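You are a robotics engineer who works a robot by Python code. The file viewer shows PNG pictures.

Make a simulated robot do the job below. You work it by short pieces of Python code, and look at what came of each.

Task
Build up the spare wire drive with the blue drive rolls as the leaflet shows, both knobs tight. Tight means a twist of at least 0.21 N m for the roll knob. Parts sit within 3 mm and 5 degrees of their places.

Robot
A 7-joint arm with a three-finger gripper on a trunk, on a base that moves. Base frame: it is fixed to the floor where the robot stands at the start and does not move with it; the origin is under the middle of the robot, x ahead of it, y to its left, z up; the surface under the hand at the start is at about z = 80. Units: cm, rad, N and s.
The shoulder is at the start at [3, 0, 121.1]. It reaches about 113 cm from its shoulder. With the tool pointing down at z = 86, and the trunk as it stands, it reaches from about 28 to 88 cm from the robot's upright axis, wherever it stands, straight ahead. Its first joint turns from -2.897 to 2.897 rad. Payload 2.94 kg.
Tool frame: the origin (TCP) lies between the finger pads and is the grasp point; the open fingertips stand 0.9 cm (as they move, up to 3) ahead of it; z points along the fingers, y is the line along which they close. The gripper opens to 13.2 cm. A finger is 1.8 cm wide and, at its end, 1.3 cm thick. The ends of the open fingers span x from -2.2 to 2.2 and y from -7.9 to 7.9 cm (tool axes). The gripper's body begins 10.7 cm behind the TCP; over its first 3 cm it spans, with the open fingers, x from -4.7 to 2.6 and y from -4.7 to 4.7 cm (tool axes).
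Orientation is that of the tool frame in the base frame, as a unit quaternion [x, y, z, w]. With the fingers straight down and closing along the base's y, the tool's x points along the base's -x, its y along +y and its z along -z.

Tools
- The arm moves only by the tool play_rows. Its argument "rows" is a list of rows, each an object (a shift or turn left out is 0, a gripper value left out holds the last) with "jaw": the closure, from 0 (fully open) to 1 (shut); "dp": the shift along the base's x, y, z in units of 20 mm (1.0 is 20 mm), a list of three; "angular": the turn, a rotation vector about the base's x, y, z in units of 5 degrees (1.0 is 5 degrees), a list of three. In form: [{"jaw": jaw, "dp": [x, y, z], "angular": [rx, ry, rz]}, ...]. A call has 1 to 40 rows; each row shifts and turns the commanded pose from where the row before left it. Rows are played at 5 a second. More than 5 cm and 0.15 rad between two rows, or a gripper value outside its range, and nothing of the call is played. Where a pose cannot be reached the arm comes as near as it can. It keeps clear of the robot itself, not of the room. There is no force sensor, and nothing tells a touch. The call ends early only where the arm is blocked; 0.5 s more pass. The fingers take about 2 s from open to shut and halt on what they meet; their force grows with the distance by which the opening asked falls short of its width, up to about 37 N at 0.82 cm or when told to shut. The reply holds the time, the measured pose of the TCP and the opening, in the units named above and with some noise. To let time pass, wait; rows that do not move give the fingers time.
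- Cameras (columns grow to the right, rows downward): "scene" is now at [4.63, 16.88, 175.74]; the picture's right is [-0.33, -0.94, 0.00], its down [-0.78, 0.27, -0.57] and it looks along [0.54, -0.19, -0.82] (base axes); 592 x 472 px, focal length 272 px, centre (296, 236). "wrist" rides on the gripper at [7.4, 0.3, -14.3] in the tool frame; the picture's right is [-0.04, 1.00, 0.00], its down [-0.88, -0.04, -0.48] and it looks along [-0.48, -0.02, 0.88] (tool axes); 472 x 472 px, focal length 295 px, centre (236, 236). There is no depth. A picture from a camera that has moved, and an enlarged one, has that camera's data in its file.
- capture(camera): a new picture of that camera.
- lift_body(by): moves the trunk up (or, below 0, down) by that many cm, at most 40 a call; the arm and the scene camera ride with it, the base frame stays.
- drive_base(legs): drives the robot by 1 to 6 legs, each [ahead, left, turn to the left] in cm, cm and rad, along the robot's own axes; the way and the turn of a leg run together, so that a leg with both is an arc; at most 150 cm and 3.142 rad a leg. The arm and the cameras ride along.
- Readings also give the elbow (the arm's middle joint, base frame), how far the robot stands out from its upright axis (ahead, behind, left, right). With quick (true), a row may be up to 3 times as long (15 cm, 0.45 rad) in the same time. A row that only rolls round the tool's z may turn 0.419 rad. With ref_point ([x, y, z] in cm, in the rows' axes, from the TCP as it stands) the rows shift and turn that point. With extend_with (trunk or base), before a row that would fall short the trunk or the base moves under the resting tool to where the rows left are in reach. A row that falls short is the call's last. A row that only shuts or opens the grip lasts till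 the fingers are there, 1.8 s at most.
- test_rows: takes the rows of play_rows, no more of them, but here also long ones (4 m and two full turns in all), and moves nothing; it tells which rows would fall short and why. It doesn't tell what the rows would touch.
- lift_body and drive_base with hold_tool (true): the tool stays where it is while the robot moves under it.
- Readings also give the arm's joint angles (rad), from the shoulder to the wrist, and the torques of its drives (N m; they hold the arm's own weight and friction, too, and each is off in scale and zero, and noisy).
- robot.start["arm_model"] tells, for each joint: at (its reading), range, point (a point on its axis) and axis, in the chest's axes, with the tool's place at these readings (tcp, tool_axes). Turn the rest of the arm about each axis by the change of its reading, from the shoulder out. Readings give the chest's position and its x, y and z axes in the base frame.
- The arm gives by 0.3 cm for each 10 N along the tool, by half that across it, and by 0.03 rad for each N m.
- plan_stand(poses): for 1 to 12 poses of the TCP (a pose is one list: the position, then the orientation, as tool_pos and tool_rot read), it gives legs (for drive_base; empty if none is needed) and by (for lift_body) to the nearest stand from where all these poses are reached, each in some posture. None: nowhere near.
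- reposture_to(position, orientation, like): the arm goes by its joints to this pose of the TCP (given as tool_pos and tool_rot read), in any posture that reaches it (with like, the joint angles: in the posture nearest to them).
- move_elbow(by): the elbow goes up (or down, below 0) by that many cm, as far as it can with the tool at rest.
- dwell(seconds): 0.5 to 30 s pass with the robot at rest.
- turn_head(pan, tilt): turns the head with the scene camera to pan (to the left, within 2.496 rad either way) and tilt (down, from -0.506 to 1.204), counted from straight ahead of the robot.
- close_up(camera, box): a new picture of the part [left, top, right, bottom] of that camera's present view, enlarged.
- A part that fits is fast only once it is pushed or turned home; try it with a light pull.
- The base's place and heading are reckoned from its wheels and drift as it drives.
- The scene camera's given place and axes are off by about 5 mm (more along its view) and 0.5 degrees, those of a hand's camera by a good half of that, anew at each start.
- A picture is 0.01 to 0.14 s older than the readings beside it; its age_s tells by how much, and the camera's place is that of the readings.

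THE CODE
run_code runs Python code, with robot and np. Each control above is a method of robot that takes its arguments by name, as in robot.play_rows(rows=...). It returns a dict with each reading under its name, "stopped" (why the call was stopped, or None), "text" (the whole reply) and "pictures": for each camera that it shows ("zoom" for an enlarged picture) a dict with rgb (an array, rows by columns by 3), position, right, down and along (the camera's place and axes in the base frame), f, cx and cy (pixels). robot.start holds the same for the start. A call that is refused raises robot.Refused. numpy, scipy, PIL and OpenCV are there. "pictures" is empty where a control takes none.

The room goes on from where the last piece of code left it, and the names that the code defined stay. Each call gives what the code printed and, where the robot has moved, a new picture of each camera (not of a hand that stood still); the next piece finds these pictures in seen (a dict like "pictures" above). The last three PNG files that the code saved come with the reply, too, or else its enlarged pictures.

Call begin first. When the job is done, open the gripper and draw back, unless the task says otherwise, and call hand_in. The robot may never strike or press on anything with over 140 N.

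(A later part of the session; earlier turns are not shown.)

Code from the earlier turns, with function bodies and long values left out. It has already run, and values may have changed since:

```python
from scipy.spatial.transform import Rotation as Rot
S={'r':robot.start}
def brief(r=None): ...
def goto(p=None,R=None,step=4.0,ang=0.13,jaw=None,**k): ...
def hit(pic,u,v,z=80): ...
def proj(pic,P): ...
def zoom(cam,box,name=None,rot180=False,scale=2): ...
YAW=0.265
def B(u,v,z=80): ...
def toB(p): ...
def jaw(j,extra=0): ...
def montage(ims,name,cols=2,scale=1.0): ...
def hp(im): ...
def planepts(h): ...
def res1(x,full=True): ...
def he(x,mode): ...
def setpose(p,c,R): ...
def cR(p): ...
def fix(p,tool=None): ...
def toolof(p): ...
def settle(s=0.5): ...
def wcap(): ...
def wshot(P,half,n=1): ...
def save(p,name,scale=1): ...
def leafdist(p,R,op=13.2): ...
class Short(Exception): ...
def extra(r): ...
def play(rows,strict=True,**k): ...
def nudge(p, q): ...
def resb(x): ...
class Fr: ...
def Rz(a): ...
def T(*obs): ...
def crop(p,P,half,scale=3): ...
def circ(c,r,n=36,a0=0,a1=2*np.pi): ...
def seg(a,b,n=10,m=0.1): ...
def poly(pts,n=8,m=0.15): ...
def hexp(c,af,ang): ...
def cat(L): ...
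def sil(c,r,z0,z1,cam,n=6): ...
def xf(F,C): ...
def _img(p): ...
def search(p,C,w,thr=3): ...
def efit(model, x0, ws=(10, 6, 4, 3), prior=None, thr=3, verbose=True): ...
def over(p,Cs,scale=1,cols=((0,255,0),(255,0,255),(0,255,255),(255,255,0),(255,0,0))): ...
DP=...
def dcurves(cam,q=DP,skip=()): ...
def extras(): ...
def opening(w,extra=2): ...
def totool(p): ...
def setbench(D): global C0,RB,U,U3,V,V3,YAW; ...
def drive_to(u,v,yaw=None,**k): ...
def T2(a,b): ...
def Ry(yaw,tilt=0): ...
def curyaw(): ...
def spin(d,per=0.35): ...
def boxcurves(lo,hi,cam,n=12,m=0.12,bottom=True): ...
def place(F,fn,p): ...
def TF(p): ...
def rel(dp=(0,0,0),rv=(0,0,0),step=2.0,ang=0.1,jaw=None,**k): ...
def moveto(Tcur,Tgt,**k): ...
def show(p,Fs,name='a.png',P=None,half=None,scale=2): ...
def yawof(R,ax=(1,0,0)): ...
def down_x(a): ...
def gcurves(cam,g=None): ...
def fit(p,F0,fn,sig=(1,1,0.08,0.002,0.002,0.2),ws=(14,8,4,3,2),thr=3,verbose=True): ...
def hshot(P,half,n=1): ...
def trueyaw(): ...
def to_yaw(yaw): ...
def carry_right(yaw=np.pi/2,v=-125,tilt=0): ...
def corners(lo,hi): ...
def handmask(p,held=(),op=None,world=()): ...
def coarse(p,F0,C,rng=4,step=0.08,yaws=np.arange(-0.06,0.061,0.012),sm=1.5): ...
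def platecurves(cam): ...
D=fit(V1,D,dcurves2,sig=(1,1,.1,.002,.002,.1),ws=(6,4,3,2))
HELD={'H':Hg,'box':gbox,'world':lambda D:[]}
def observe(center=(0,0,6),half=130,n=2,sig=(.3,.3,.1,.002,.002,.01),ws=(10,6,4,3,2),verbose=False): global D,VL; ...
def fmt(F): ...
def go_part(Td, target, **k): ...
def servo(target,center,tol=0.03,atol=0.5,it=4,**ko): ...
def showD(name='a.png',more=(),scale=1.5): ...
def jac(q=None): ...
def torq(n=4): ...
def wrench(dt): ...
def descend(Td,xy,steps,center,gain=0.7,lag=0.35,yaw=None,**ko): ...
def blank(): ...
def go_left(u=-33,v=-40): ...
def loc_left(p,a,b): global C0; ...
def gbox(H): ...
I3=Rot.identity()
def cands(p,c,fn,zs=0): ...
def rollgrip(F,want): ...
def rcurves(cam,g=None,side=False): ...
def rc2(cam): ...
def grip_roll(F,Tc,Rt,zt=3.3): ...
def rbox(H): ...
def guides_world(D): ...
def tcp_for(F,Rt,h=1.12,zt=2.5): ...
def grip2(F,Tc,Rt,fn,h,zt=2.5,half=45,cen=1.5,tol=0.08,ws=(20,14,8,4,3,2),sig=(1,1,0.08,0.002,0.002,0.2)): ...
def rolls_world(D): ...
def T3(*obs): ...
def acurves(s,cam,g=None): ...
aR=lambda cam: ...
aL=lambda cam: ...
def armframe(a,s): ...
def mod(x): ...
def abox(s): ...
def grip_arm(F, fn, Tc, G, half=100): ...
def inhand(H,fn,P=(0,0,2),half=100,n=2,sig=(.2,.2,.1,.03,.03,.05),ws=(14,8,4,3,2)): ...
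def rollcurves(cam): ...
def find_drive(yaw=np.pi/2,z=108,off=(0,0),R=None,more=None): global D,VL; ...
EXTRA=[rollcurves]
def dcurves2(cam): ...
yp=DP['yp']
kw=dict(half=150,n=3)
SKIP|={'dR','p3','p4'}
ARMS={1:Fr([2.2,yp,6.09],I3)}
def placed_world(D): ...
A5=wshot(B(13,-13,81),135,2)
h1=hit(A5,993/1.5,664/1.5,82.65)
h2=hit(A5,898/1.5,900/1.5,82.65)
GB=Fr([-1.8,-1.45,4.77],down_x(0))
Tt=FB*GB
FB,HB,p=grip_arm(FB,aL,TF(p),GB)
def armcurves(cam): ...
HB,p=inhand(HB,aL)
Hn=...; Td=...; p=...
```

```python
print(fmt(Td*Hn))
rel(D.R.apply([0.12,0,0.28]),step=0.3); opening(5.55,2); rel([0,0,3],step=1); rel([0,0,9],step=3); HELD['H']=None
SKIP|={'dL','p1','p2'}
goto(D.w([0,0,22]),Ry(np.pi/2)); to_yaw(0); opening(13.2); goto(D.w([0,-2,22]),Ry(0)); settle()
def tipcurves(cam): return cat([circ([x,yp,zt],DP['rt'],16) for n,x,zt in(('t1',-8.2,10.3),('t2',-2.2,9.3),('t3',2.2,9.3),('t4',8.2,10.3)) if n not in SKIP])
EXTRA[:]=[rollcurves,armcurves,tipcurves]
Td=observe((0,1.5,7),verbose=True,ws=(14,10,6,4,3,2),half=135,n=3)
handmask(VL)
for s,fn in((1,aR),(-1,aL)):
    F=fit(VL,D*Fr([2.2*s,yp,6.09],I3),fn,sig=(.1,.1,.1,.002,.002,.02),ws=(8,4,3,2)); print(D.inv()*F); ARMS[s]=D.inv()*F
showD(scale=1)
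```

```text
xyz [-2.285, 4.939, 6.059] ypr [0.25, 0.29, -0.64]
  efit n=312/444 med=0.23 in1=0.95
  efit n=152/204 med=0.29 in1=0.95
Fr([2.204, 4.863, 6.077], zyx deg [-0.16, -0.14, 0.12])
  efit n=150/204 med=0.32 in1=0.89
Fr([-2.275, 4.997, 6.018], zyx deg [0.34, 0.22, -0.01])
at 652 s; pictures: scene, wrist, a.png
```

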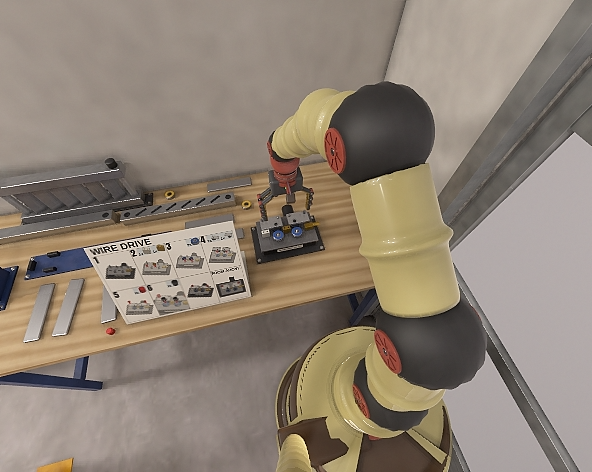

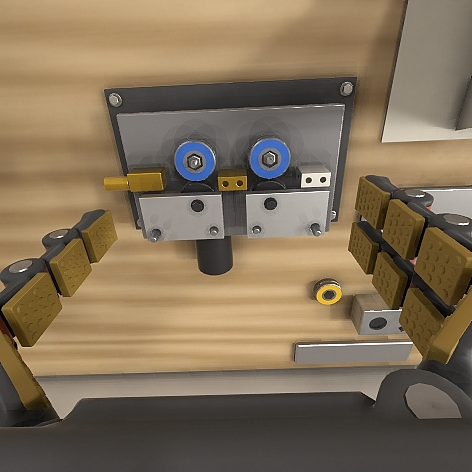

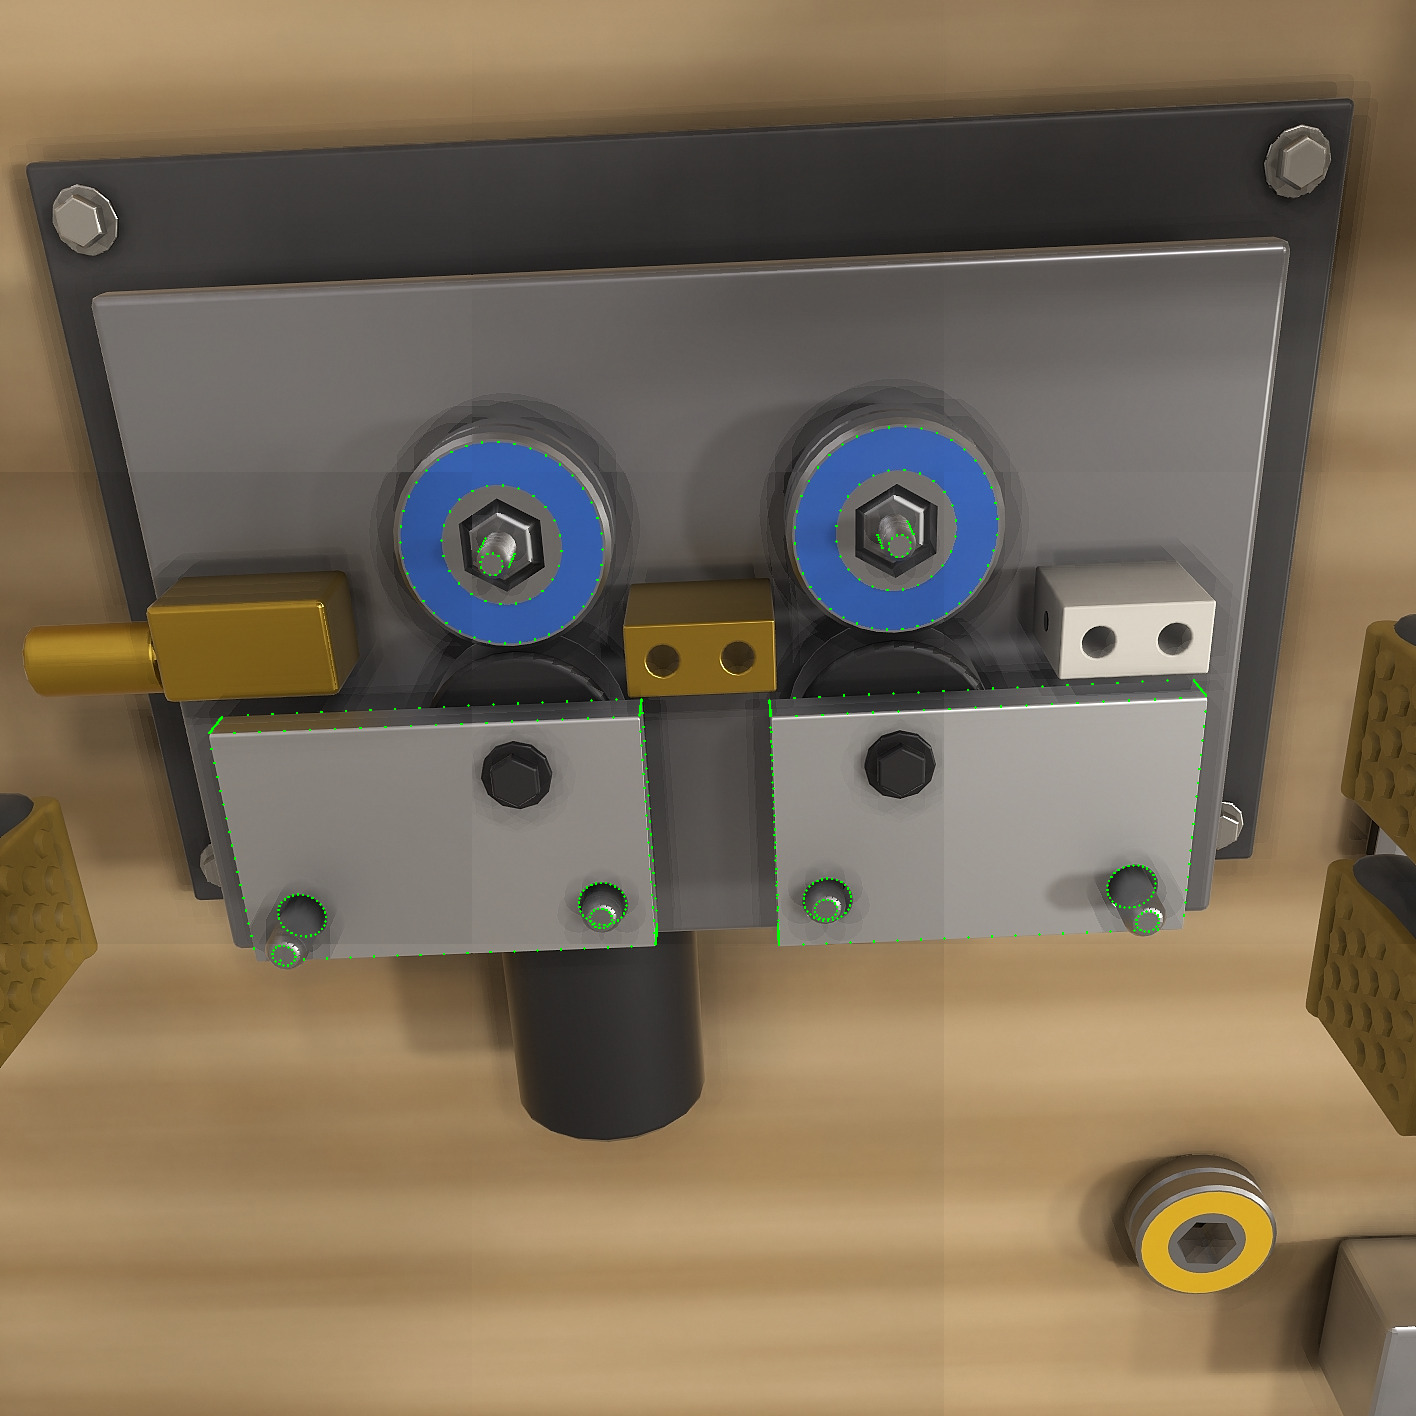

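```python
go_left(-40,-62)
goto(B(-2,-52,112),Ry(0)); goto(B(-3,-49,100),Ry(0)); settle()
K1=wshot(B(6,-55,81),70,2); save(K1,'a.png')
```

```text
base [9.09, -39.29, 0.389] [-40.12 -62.66   0.  ] None []
at 663 s; pictures: scene, wrist, a.png
```

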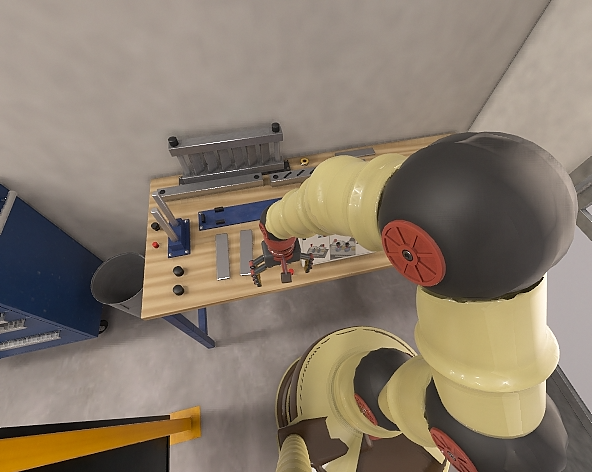

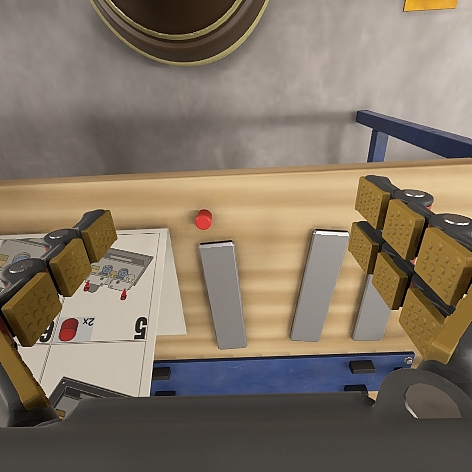

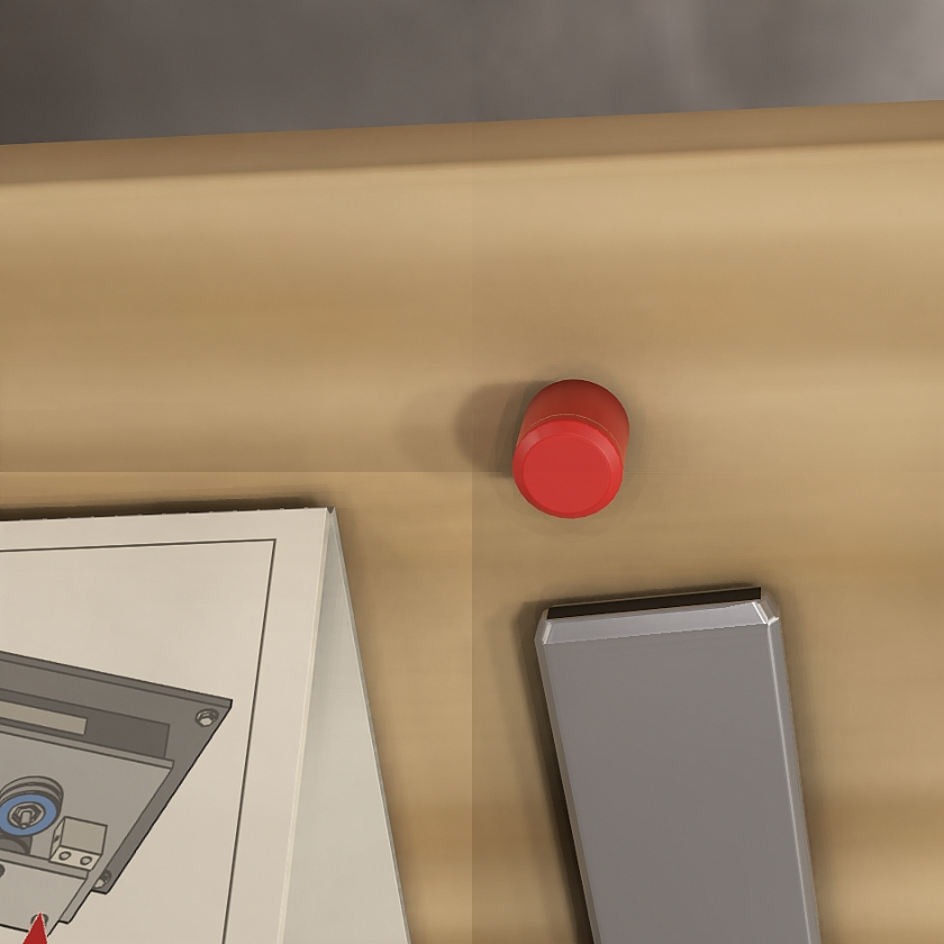

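```python
c=hit(K1,568,473,82.2); print(toB(c),toB(hit(K1,332,508,80.2)),toB(hit(K1,655,597,80.2)))
opening(3.2)
goto([c[0],c[1],93],Ry(0),step=2.5); settle()
K2=wshot([c[0],c[1],81.2],40)
CP=dict(R=1.0,r1=0.8,H=2.2,c=0.2)
def ccurves(cam,g=None):
    g=g or CP; a=np.arctan2(cam[1],cam[0])
    return cat([circ([0,0,g['H']],g['r1'],30),circ([0,0,g['H']-g['c']],g['R'],48),circ([0,0,0],g['R'],20,a-1.3,a+1.3),sil([0,0],g['R'],0.15,g['H']-0.4,cam,10)])
montage([crop(K1,c,120,3),crop(K2,c,180,2)],'a.png',2)
```

```text
[  5.56 -53.05  82.2 ] [  7.1  -57.93  80.2 ] [  9.33 -51.87  80.2 ]
at 667 s; pictures: scene, wrist, a.png
```

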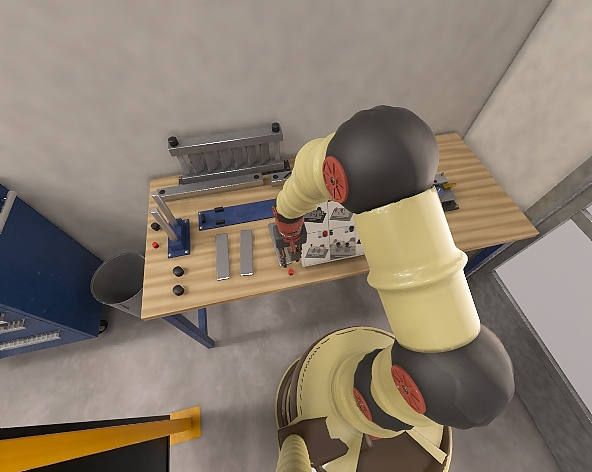

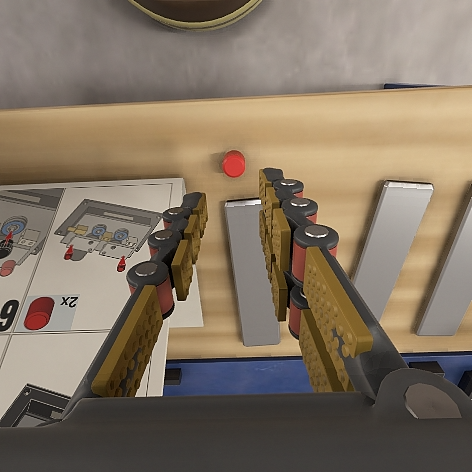

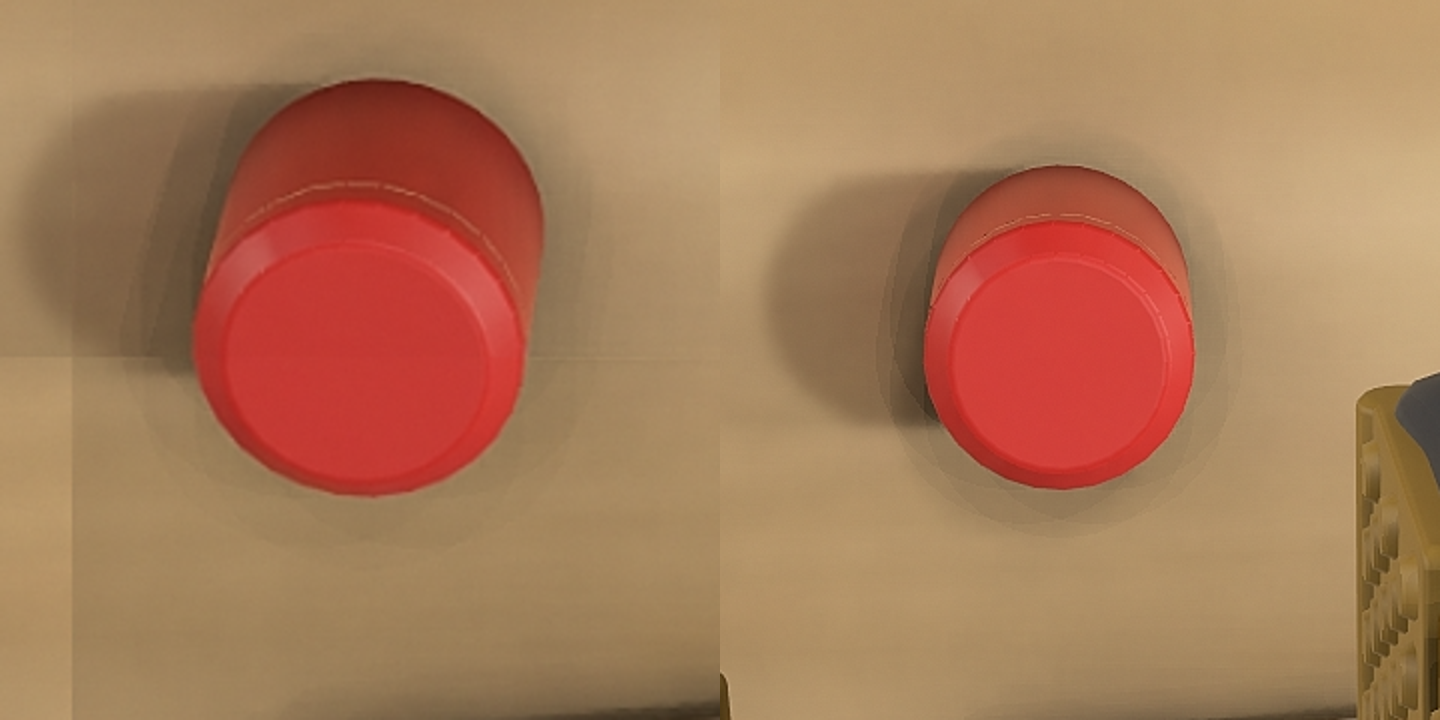

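```python
def ccurves(cam,g=None):
    g=g or CP; a=np.arctan2(cam[1],cam[0])
    return cat([circ([0,0,g['H']-g['c']],g['R'],30,a+np.pi-1.45,a+np.pi+1.45),circ([0,0,g['H']-g['c']],g['R'],10,a-0.8,a+0.8),circ([0,0,0],g['R'],30,a-1.3,a+1.3),sil([0,0],g['R'],0.15,g['H']-0.4,cam,10)])
pics=[K1,K2]; Fc=Fr([c[0],c[1],79.95],I3); cams=[Fc.l(p['position']) for p in pics]
for p in pics:_img(p)
def mod(x):
    g=dict(CP,R=x[3],H=x[4]); out=[]
    for i,p in enumerate(pics):
        q=nudge(p,x[5+6*i:11+6*i]); out.append((q,xf(Fr(x[:3],I3),ccurves(cams[i],g))))
    return out
x=efit(mod,np.r_[Fc.o,1.0,2.2,np.zeros(12)],ws=(14,8,4,3,2),prior=lambda x:np.r_[x[5:]/np.tile([.001]*3+[.05]*3,2)*0.3,(x[2]-79.97)/0.05*0.3])
print(np.round(x[:5],3).tolist(),x[5:].reshape(2,6)*[1000,1000,1000,1,1,1])
M=mod(x); montage([over(crop(q,c,h,s),[C]) for (q,C),h,s in zip(M,(120,180),(3,2))],'a.png',2)
```

```text
efit n=158/180 med=0.08 in1=0.96
[48.549, -14.183, 79.97, 1.0, 1.983] [[-0.77 -0.46 -0.19 -0.01 -0.05 -0.01]
 [-0.3   0.57 -0.01  0.01  0.05  0.01]]
at 667 s; pictures: a.png
```

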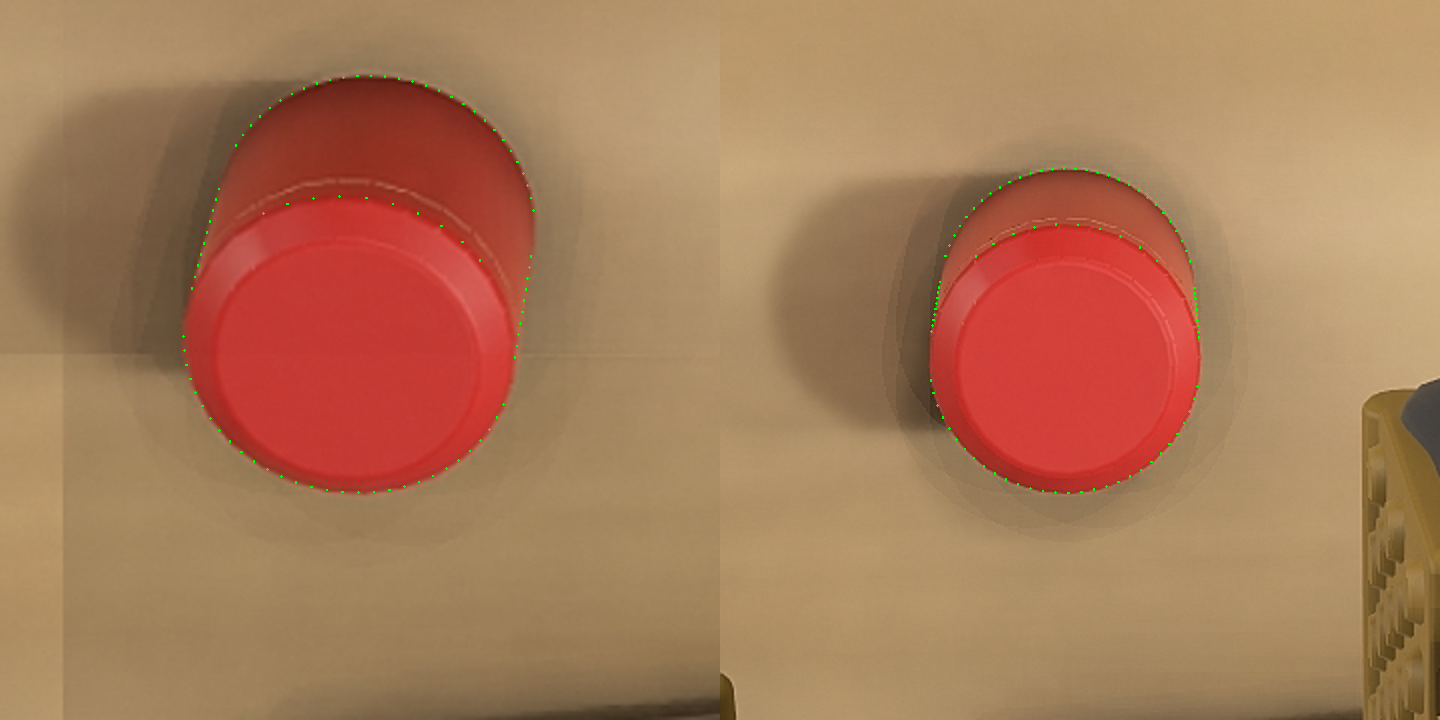

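```python
CP.update(R=0.998,H=1.99)
sigc=(1,1,0.06,0.002,0.002,0.001)
Fc=fit(K2,Fr(x[:3],I3),ccurves,sig=sigc,ws=(8,4,3,2))
def pick_round(F,Tc,Rt,fn,zb,w0,hover=3.0,half=40,cen=1.2):
    moveto(Tc,Fr(F.w([0,0,zb+hover]),Rt),step=1.5); settle()
    p=wshot(F.w([0,0,cen]),half); F=fit(p,Fr(F.o,I3),fn,sig=sigc,ws=(20,14,8,4,3,2)); print(F)
    F,H,p=grip2(F,TF(p),Rt,fn,zb,zt=0,half=half,cen=cen,sig=sigc)
    opening(w0+0.55,1); opening(w0+0.15,1); r=jaw(1.0,2); brief()
    rel([0,0,2],step=0.7); settle()
    p2=hshot(H.w([0,0,cen]),half); H2=fit(p2,H,fn,sig=(.15,.15,.06,.005,.005,.001),ws=(20,14,8,4,3,2)); print('in hand',H2)
    montage([show(p,[(F,fn)],None),show(p2,[(H2,fn)],None)],'a.png',2)
    return H2
Hc=pick_round(Fc,TF(K2),Ry(0),ccurves,3.4,2.0)
```

```text
efit n=82/90 med=0.07 in1=0.99
  efit n=84/90 med=0.13 in1=0.99
Fr([48.511, -14.222, 79.952], zyx deg [-0.0, -0.01, 0.01])
  efit n=85/90 med=0.12 in1=0.98
Fr([48.509, -14.103, 79.993], zyx deg [0.0, -0.06, -0.01]) Fr([-0.047, 0.091, 3.276], zyx deg [-159.01, -0.08, -179.89]) [0.02 0.1  0.12]
  efit n=81/90 med=0.11 in1=1.00
Fr([48.556, -14.249, 80.009], zyx deg [-0.0, -0.08, 0.04]) Fr([0.027, -0.02, 3.41], zyx deg [-159.53, 0.49, 179.75]) [-0.05 -0.01 -0.01]
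t 675.7 pos [48.61, -14.14, 83.42] q [-0.178, 0.984, 0.0, -0.001] open 1.88 stopped None
  efit n=70/90 med=0.15 in1=0.93
in hand Fr([-0.031, 0.002, 3.481], zyx deg [-159.53, 0.12, 179.96])
at 677 s; pictures: scene, wrist, a.png
```

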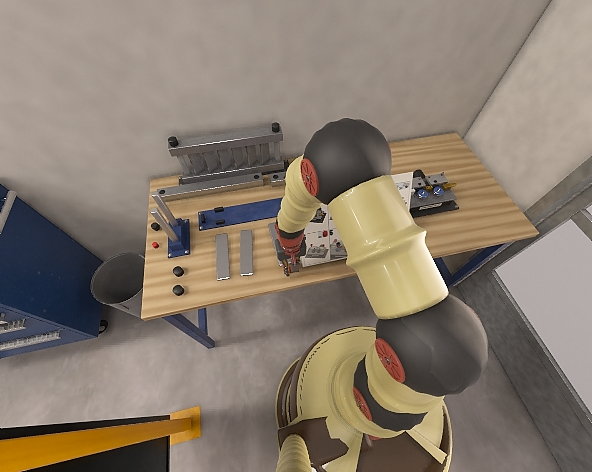

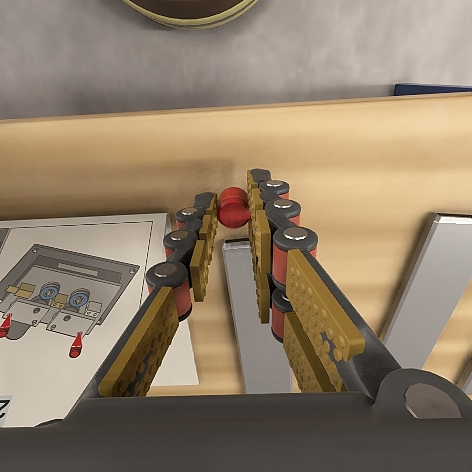

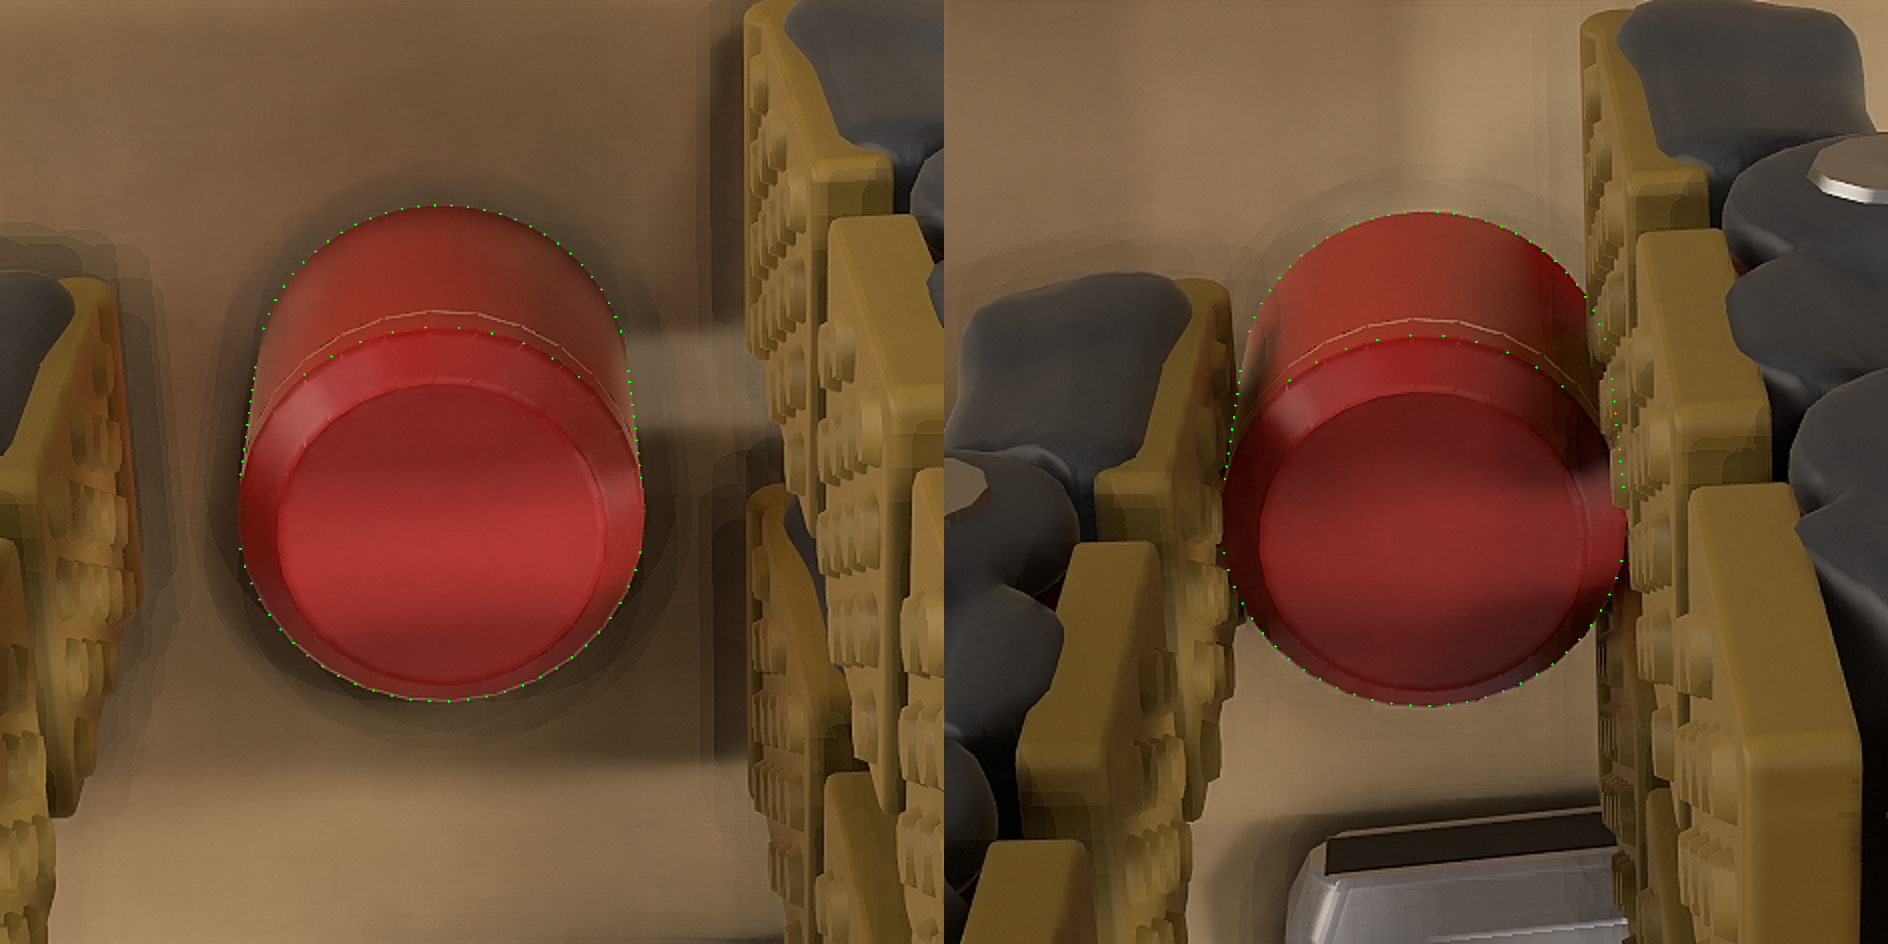

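```python
RX=Rot.from_euler('x',np.pi)
Hc=Fr([-0.012,0.0,3.44],RX)
def cbox(H): return H.w(np.vstack([circ([0,0,0],1.08,16)[0],circ([0,0,2.05],1.08,16)[0]]))
HELD.update(H=Hc,box=cbox)
rel([0,0,6],step=1.5); goto(B(0,-53,105),step=3)
carry_right(-np.pi/2)
Td=find_drive(-np.pi/2,z=108,off=(0,-7))
over(VL,[place(D,dcurves2,VL),place(D,platecurves,VL)]).save('b.png')
RT=Rz(np.pi); kw=dict(half=140,n=3); cen=(4.5,2,8)
go_part(Td,Fr([8.2,yp,14],RT),step=2.5); settle()
Td=observe(cen,verbose=True,ws=(14,10,6,4,3,2),**kw); print(fmt(Td*Hc))
go_part(Td,Fr([8.2,yp,10.75],RT),step=1.0)
Td=servo(Fr([8.2,yp,10.75],RT),cen,tol=0.05,atol=0.6,it=3,verbose=True,**kw)
showD(more=[(D*Td*Hc,ccurves)],scale=1)
```

```text
[-0.045, -0.009, 0.422, 1.649, 0.002, 1.079, 1.641]
base [37.92, -95.72, 0.364] [ -33.17 -125.65    0.  ] None []
  coarse [0.58 0.32 0.64 0.01]
  efit n=393/648 med=0.23 in1=0.91
Fr([92.573, -67.085, 79.902], zyx deg [-68.44, -0.17, 0.05])
  efit n=265/584 med=0.32 in1=0.87
xyz [8.155, 4.801, 14.054] ypr [-179.8, 0.02, 0.1]
  efit n=236/584 med=0.36 in1=0.92
 part xyz [8.089, 4.781, 10.817] ypr [179.7, 0.27, -0.08]
  efit n=122/536 med=0.84 in1=0.61
 part xyz [8.183, 4.862, 10.481] ypr [-179.46, -0.75, 0.22]
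  efit n=190/536 med=0.27 in1=0.88
 part xyz [8.306, 4.984, 11.061] ypr [179.68, 0.24, 0.06]
  efit n=206/584 med=0.35 in1=0.86
 part xyz [8.166, 4.911, 10.742] ypr [179.71, 0.34, 0.01]
at 700 s; pictures: scene, wrist, b.png, a.png
```

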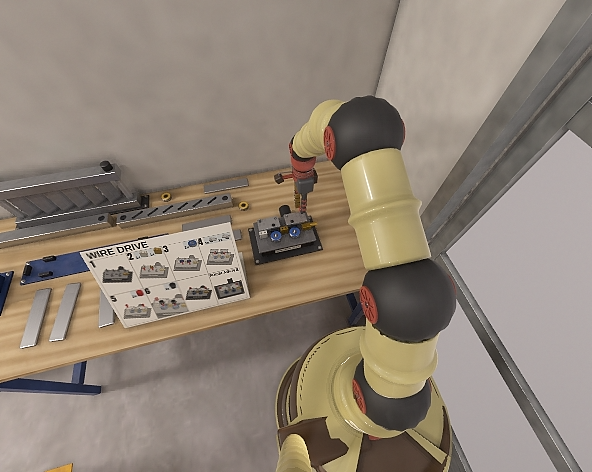

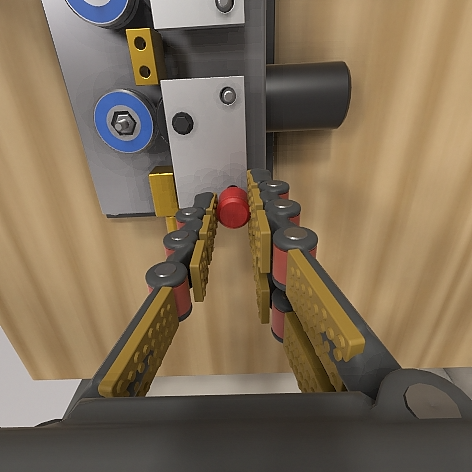

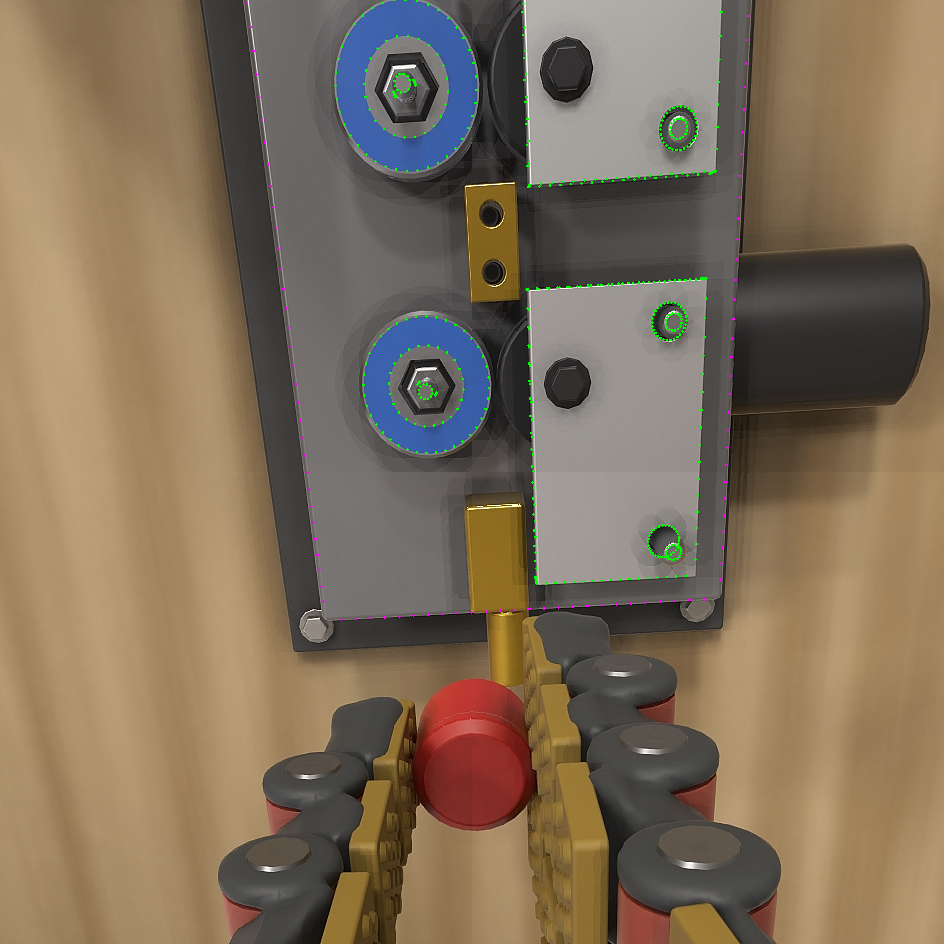

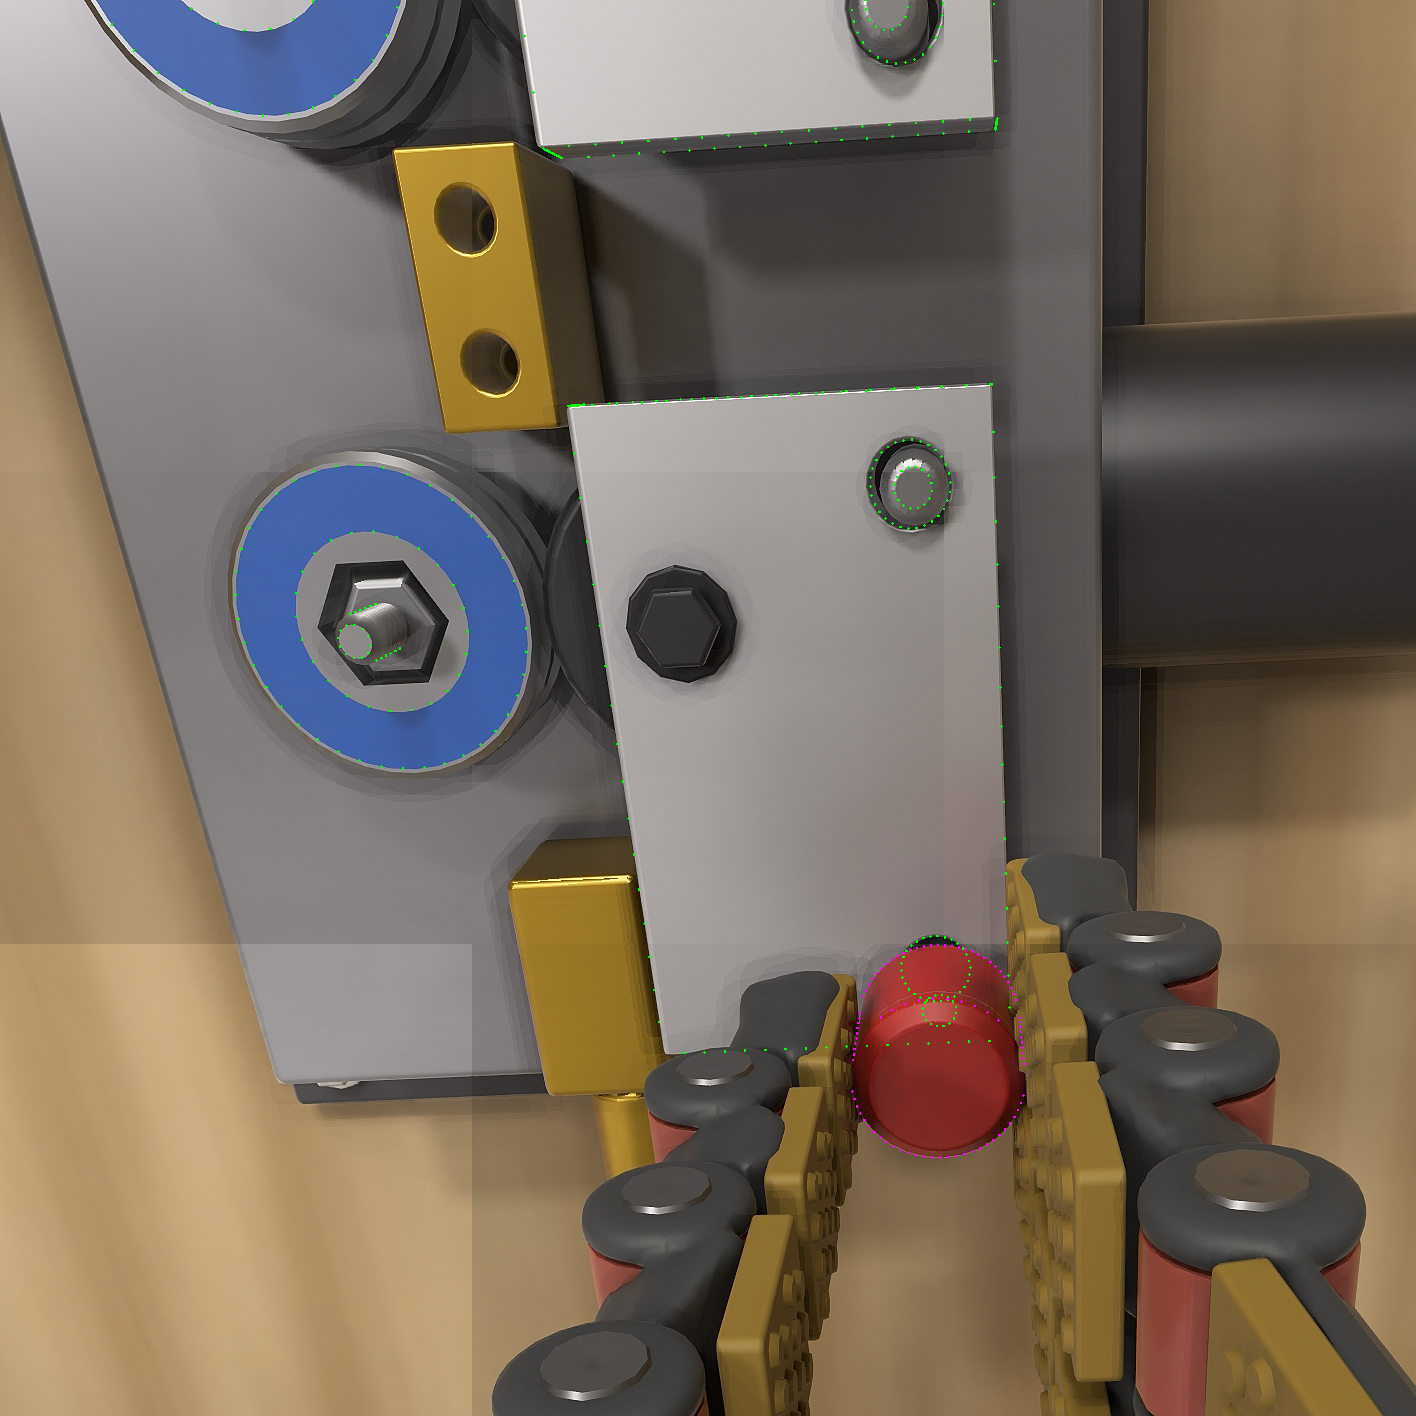

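```python
def quality(p,F,fn):
    C=place(F,fn,p); m=search(p,C,2.0); r=((proj(p,C[0])-m[0])*m[1]).sum(1); return int(((abs(r)<1)&(m[2]>0)).sum()),int((m[2]>0).sum())
def observe(center=(0,0,6),half=130,n=2,sig=(.3,.3,.1,.002,.002,.01),ws=None,verbose=False):
    global D,VL
    p=wshot(D.w(center),half,n); handmask(p,[HELD['box'](HELD['H'])] if HELD['H'] is not None else [],world=HELD['world'](D))
    F0=Fr([D.o[0],D.o[1],79.96],Rz(yawof(D.R))); best=None
    for w in((20,14,10,6,4,3,2),(10,6,4,3,2),(30,20,14,10,6,4,3,2)):
        F=fit(p,F0,dcurves2,sig=sig,ws=w,verbose=False); q=quality(p,F,dcurves2)
        if best is None or q[0]>best[1][0]: best=(F,q)
        if q[0]/max(q[1],1)>0.85: break
    D,q=best; VL=p
    if verbose or q[0]/q[1]<0.8: print('  quality',q)
    return D.inv()*TF(p)
Td=descend(Td,(8.2,yp),[0.3]*6+[0.2]*3,cen,lag=0.35,**kw)
H2=hshot(Hc.w([0,0,1.2]),40); show(H2,[(Hc,ccurves)])
```

```text
cmd z 10.44 xyz [8.253, 4.875, 10.457] ypr [179.68, 0.36, 0.04] F [ 0.1 -0.3 -0. ]
 cmd z 10.14 xyz [8.111, 4.898, 10.113] ypr [179.72, 0.33, -0.01] F [-0.2  0.1 -0. ]
 cmd z 9.84 xyz [8.2, 4.868, 9.824] ypr [179.72, 0.34, 0.07] F [ 0.1 -0.5  0.2]
 cmd z 9.54 xyz [8.188, 4.856, 9.543] ypr [179.73, 0.4, 0.02] F [ 0.1 -0.5  0.1]
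 cmd z 9.24 xyz [8.249, 4.927, 9.166] ypr [179.72, 0.27, 0.1] F [ 2.5  0.6 -0.1]
 cmd z 8.94 xyz [8.224, 4.952, 8.896] ypr [179.71, 0.36, 0.17] F [1.  1.8 0.1]
 cmd z 8.74 xyz [8.209, 4.95, 8.848] ypr [179.73, 0.35, 0.09] F [-0.1  1.6 -3.4]
 cmd z 8.54 xyz [8.205, 4.956, 8.849] ypr [179.75, 0.35, 0.08] F [ 0.1  2.7 -7. ]
 cmd z 8.34 xyz [8.203, 4.952, 8.866] ypr [179.69, 0.36, 0.05] F [ -0.3   1.5 -10.6]
 lagging
at 716 s; pictures: scene, wrist, a.png
```

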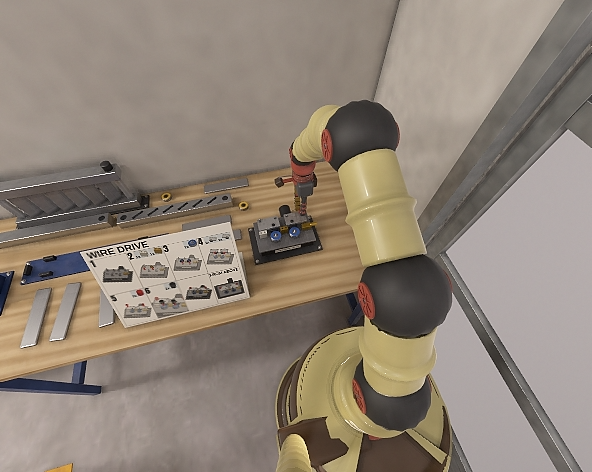

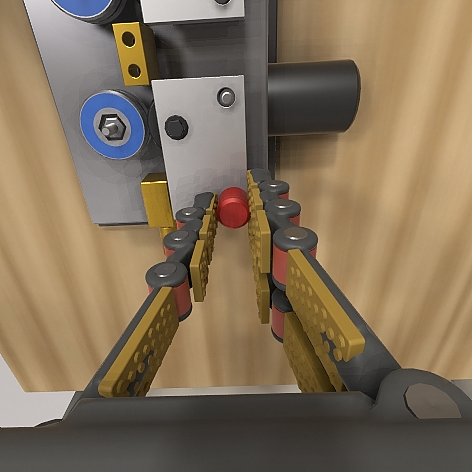

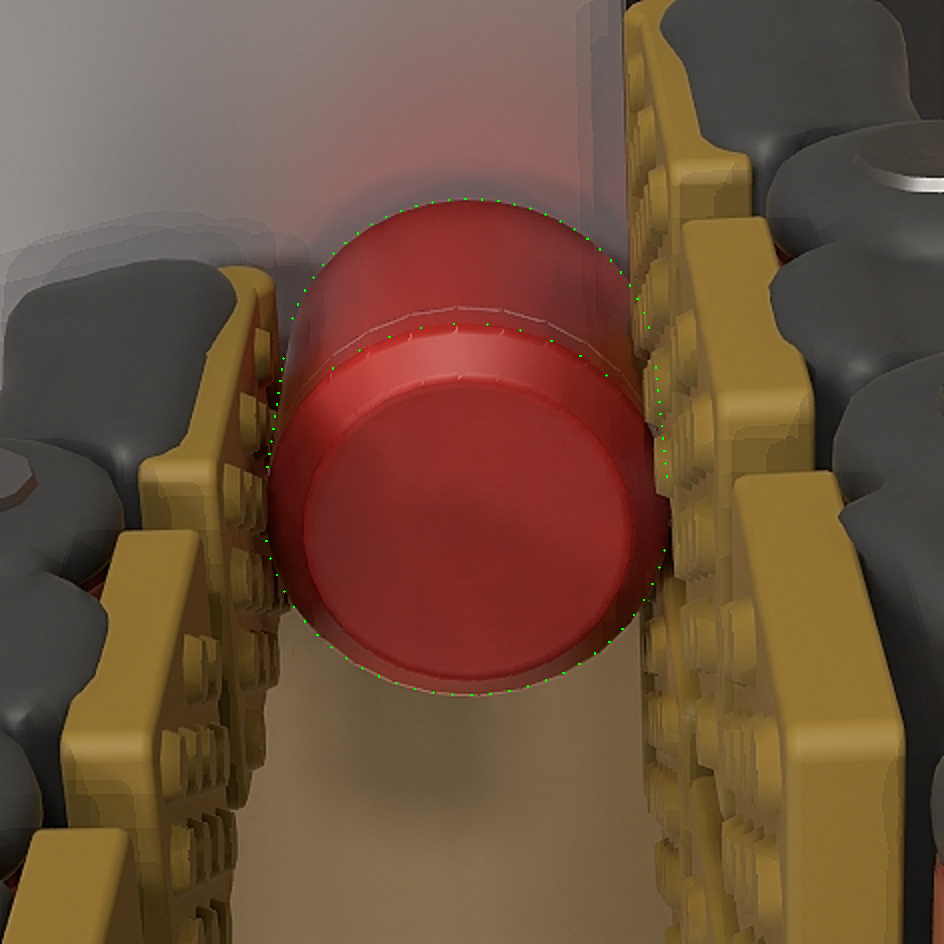

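```python
tb=torq(2)
def probe(H,cen,**kw):
    Td=observe(cen,**kw); print(fmt(Td*H),np.round(D.R.inv().apply(wrench(torq(2)-tb)[:3]),1),S['r']['opening']); return Td
for i in range(3):
    rel([0,0,-0.25],step=0.25); settle(); Td=probe(Hc,cen,**kw)
rel([0,0,1.1],step=0.3); settle(); tb=torq(2); print('unloaded'); Td=probe(Hc,cen,**kw)
for i in range(3):
    rel([0,0,0.2],step=0.25); settle(); Td=probe(Hc,cen,**kw)
    if (Td*Hc).o[2]>9.0: break
H2=hshot(Hc.w([0,0,1.2]),40); show(H2,[(Hc,ccurves)])
```

```text
xyz [8.204, 4.969, 8.934] ypr [179.59, 0.36, -0.14] [-0.1 -0.1 -5.2] 1.88
xyz [8.203, 4.956, 8.86] ypr [179.66, 0.33, -0.01] [-0.2  1.6 -7.6] 1.88
xyz [8.211, 4.974, 8.946] ypr [179.56, 0.47, -0.03] [  0.3   7.1 -14.8] 1.88
unloaded
xyz [8.199, 4.916, 8.889] ypr [179.73, 0.46, 0.01] [-0.1 -0.5  0.1] 1.88
xyz [8.201, 4.904, 8.893] ypr [179.73, 0.27, 0.03] [ 3.4 -2.   4. ] 1.88
xyz [8.197, 4.905, 8.901] ypr [179.73, 0.43, 0.02] [ 0.6 -2.5  9.1] 1.88
xyz [8.195, 4.913, 9.276] ypr [179.65, 0.49, 0.02] [ 0.4 -1.7  5.3] 1.88
at 728 s; pictures: scene, wrist, a.png
```

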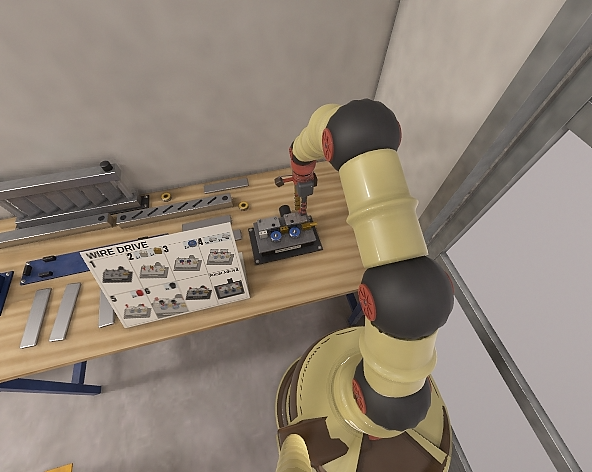

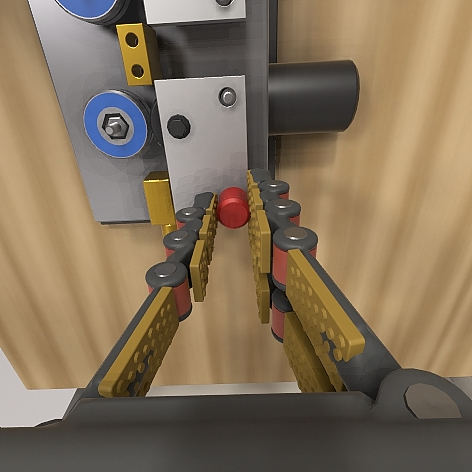

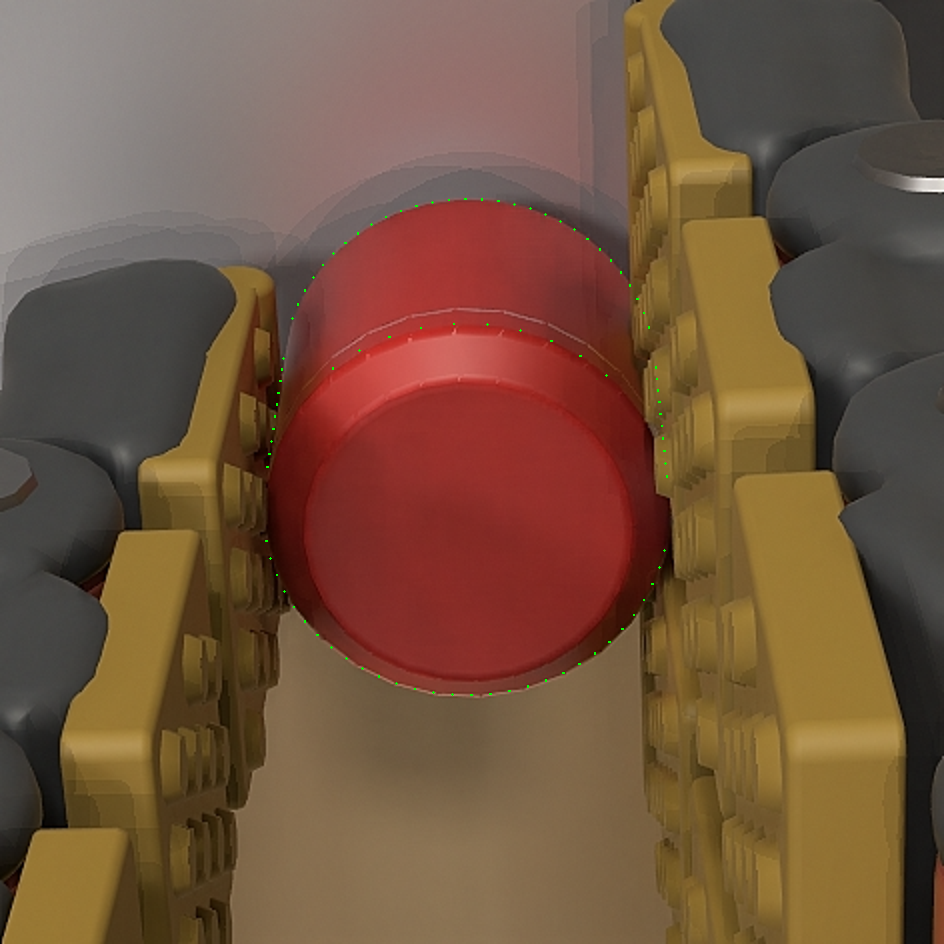

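```python
def wshot1(): return fix(zoom('wrist',[60,0,340,280]))
tb=torq(4)
rel([0,0,-0.2],step=0.2); settle(); Td=probe(Hc,cen,**kw)
tb=torq(4)
for dz in[-0.15,-0.1,-0.1,-0.1,-0.3,-0.4,-0.4,-0.3]:
    rel([0,0,dz],step=0.25); settle(); print(dz,end=' '); Td=probe(Hc,cen,**kw)
rel([0,0,1.5],step=0.3); settle(); Td=probe(Hc,cen,**kw)
for i in range(7):
    rel([0,0,0.07],step=0.25); settle(); Td=probe(Hc,cen,**kw)
    if (Td*Hc).o[2]>9.02: break
H2=hshot(Hc.w([0,0,1.2]),40); show(H2,[(Hc,ccurves)])
```

```text
xyz [8.183, 4.88, 9.063] ypr [179.74, 0.5, 0.05] [ 0.1 -0.1 -0.2] 1.88
-0.15 xyz [8.201, 4.949, 8.913] ypr [179.72, 0.41, 0.03] [-0.   0.6 -0.2] 1.88
-0.1 xyz [8.251, 4.91, 8.851] ypr [179.73, 0.35, -0.0] [ 1.2 -0.4 -0.5] 1.88
-0.1 xyz [8.251, 4.912, 8.84] ypr [179.72, 0.34, -0.07] [ 0.2  0.7 -3.2] 1.88
-0.1 xyz [8.25, 4.914, 8.827] ypr [179.73, 0.3, 0.02] [-0.1  1.  -5.2] 1.88
-0.3 xyz [8.248, 4.917, 8.828] ypr [179.74, 0.31, 0.02] [ 0.   2.1 -9.3] 1.88
-0.4 xyz [8.246, 4.922, 8.831] ypr [179.75, 0.35, 0.05] [ -0.7   2.3 -18.7] 1.88
-0.4 xyz [8.245, 4.929, 8.828] ypr [179.75, 0.33, 0.06] [ -0.    7.4 -25.3] 1.88
-0.3 xyz [8.244, 4.943, 8.83] ypr [179.73, 0.46, -0.06] [ -0.5   6.9 -30.3] 1.88
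xyz [8.234, 4.935, 8.845] ypr [179.7, 0.44, -0.29] [-0.4 -2.1 -2.7] 1.88
xyz [8.235, 4.922, 8.845] ypr [179.71, 0.36, -0.14] [-0.2 -0.7 -2. ] 1.88
xyz [8.216, 4.86, 8.884] ypr [179.71, 0.42, -0.07] [-0.1 -0.4  0.2] 1.88
xyz [8.209, 4.865, 8.923] ypr [179.71, 0.45, -0.05] [-0.1 -0.1 -0. ] 1.88
xyz [8.204, 4.851, 8.946] ypr [179.71, 0.4, -0.09] [-0.1 -0.1 -0. ] 1.88
xyz [8.197, 4.852, 9.089] ypr [179.72, 0.44, -0.11] [-0.1 -0.4 -0.1] 1.88
at 755 s; pictures: scene, wrist, a.png
```

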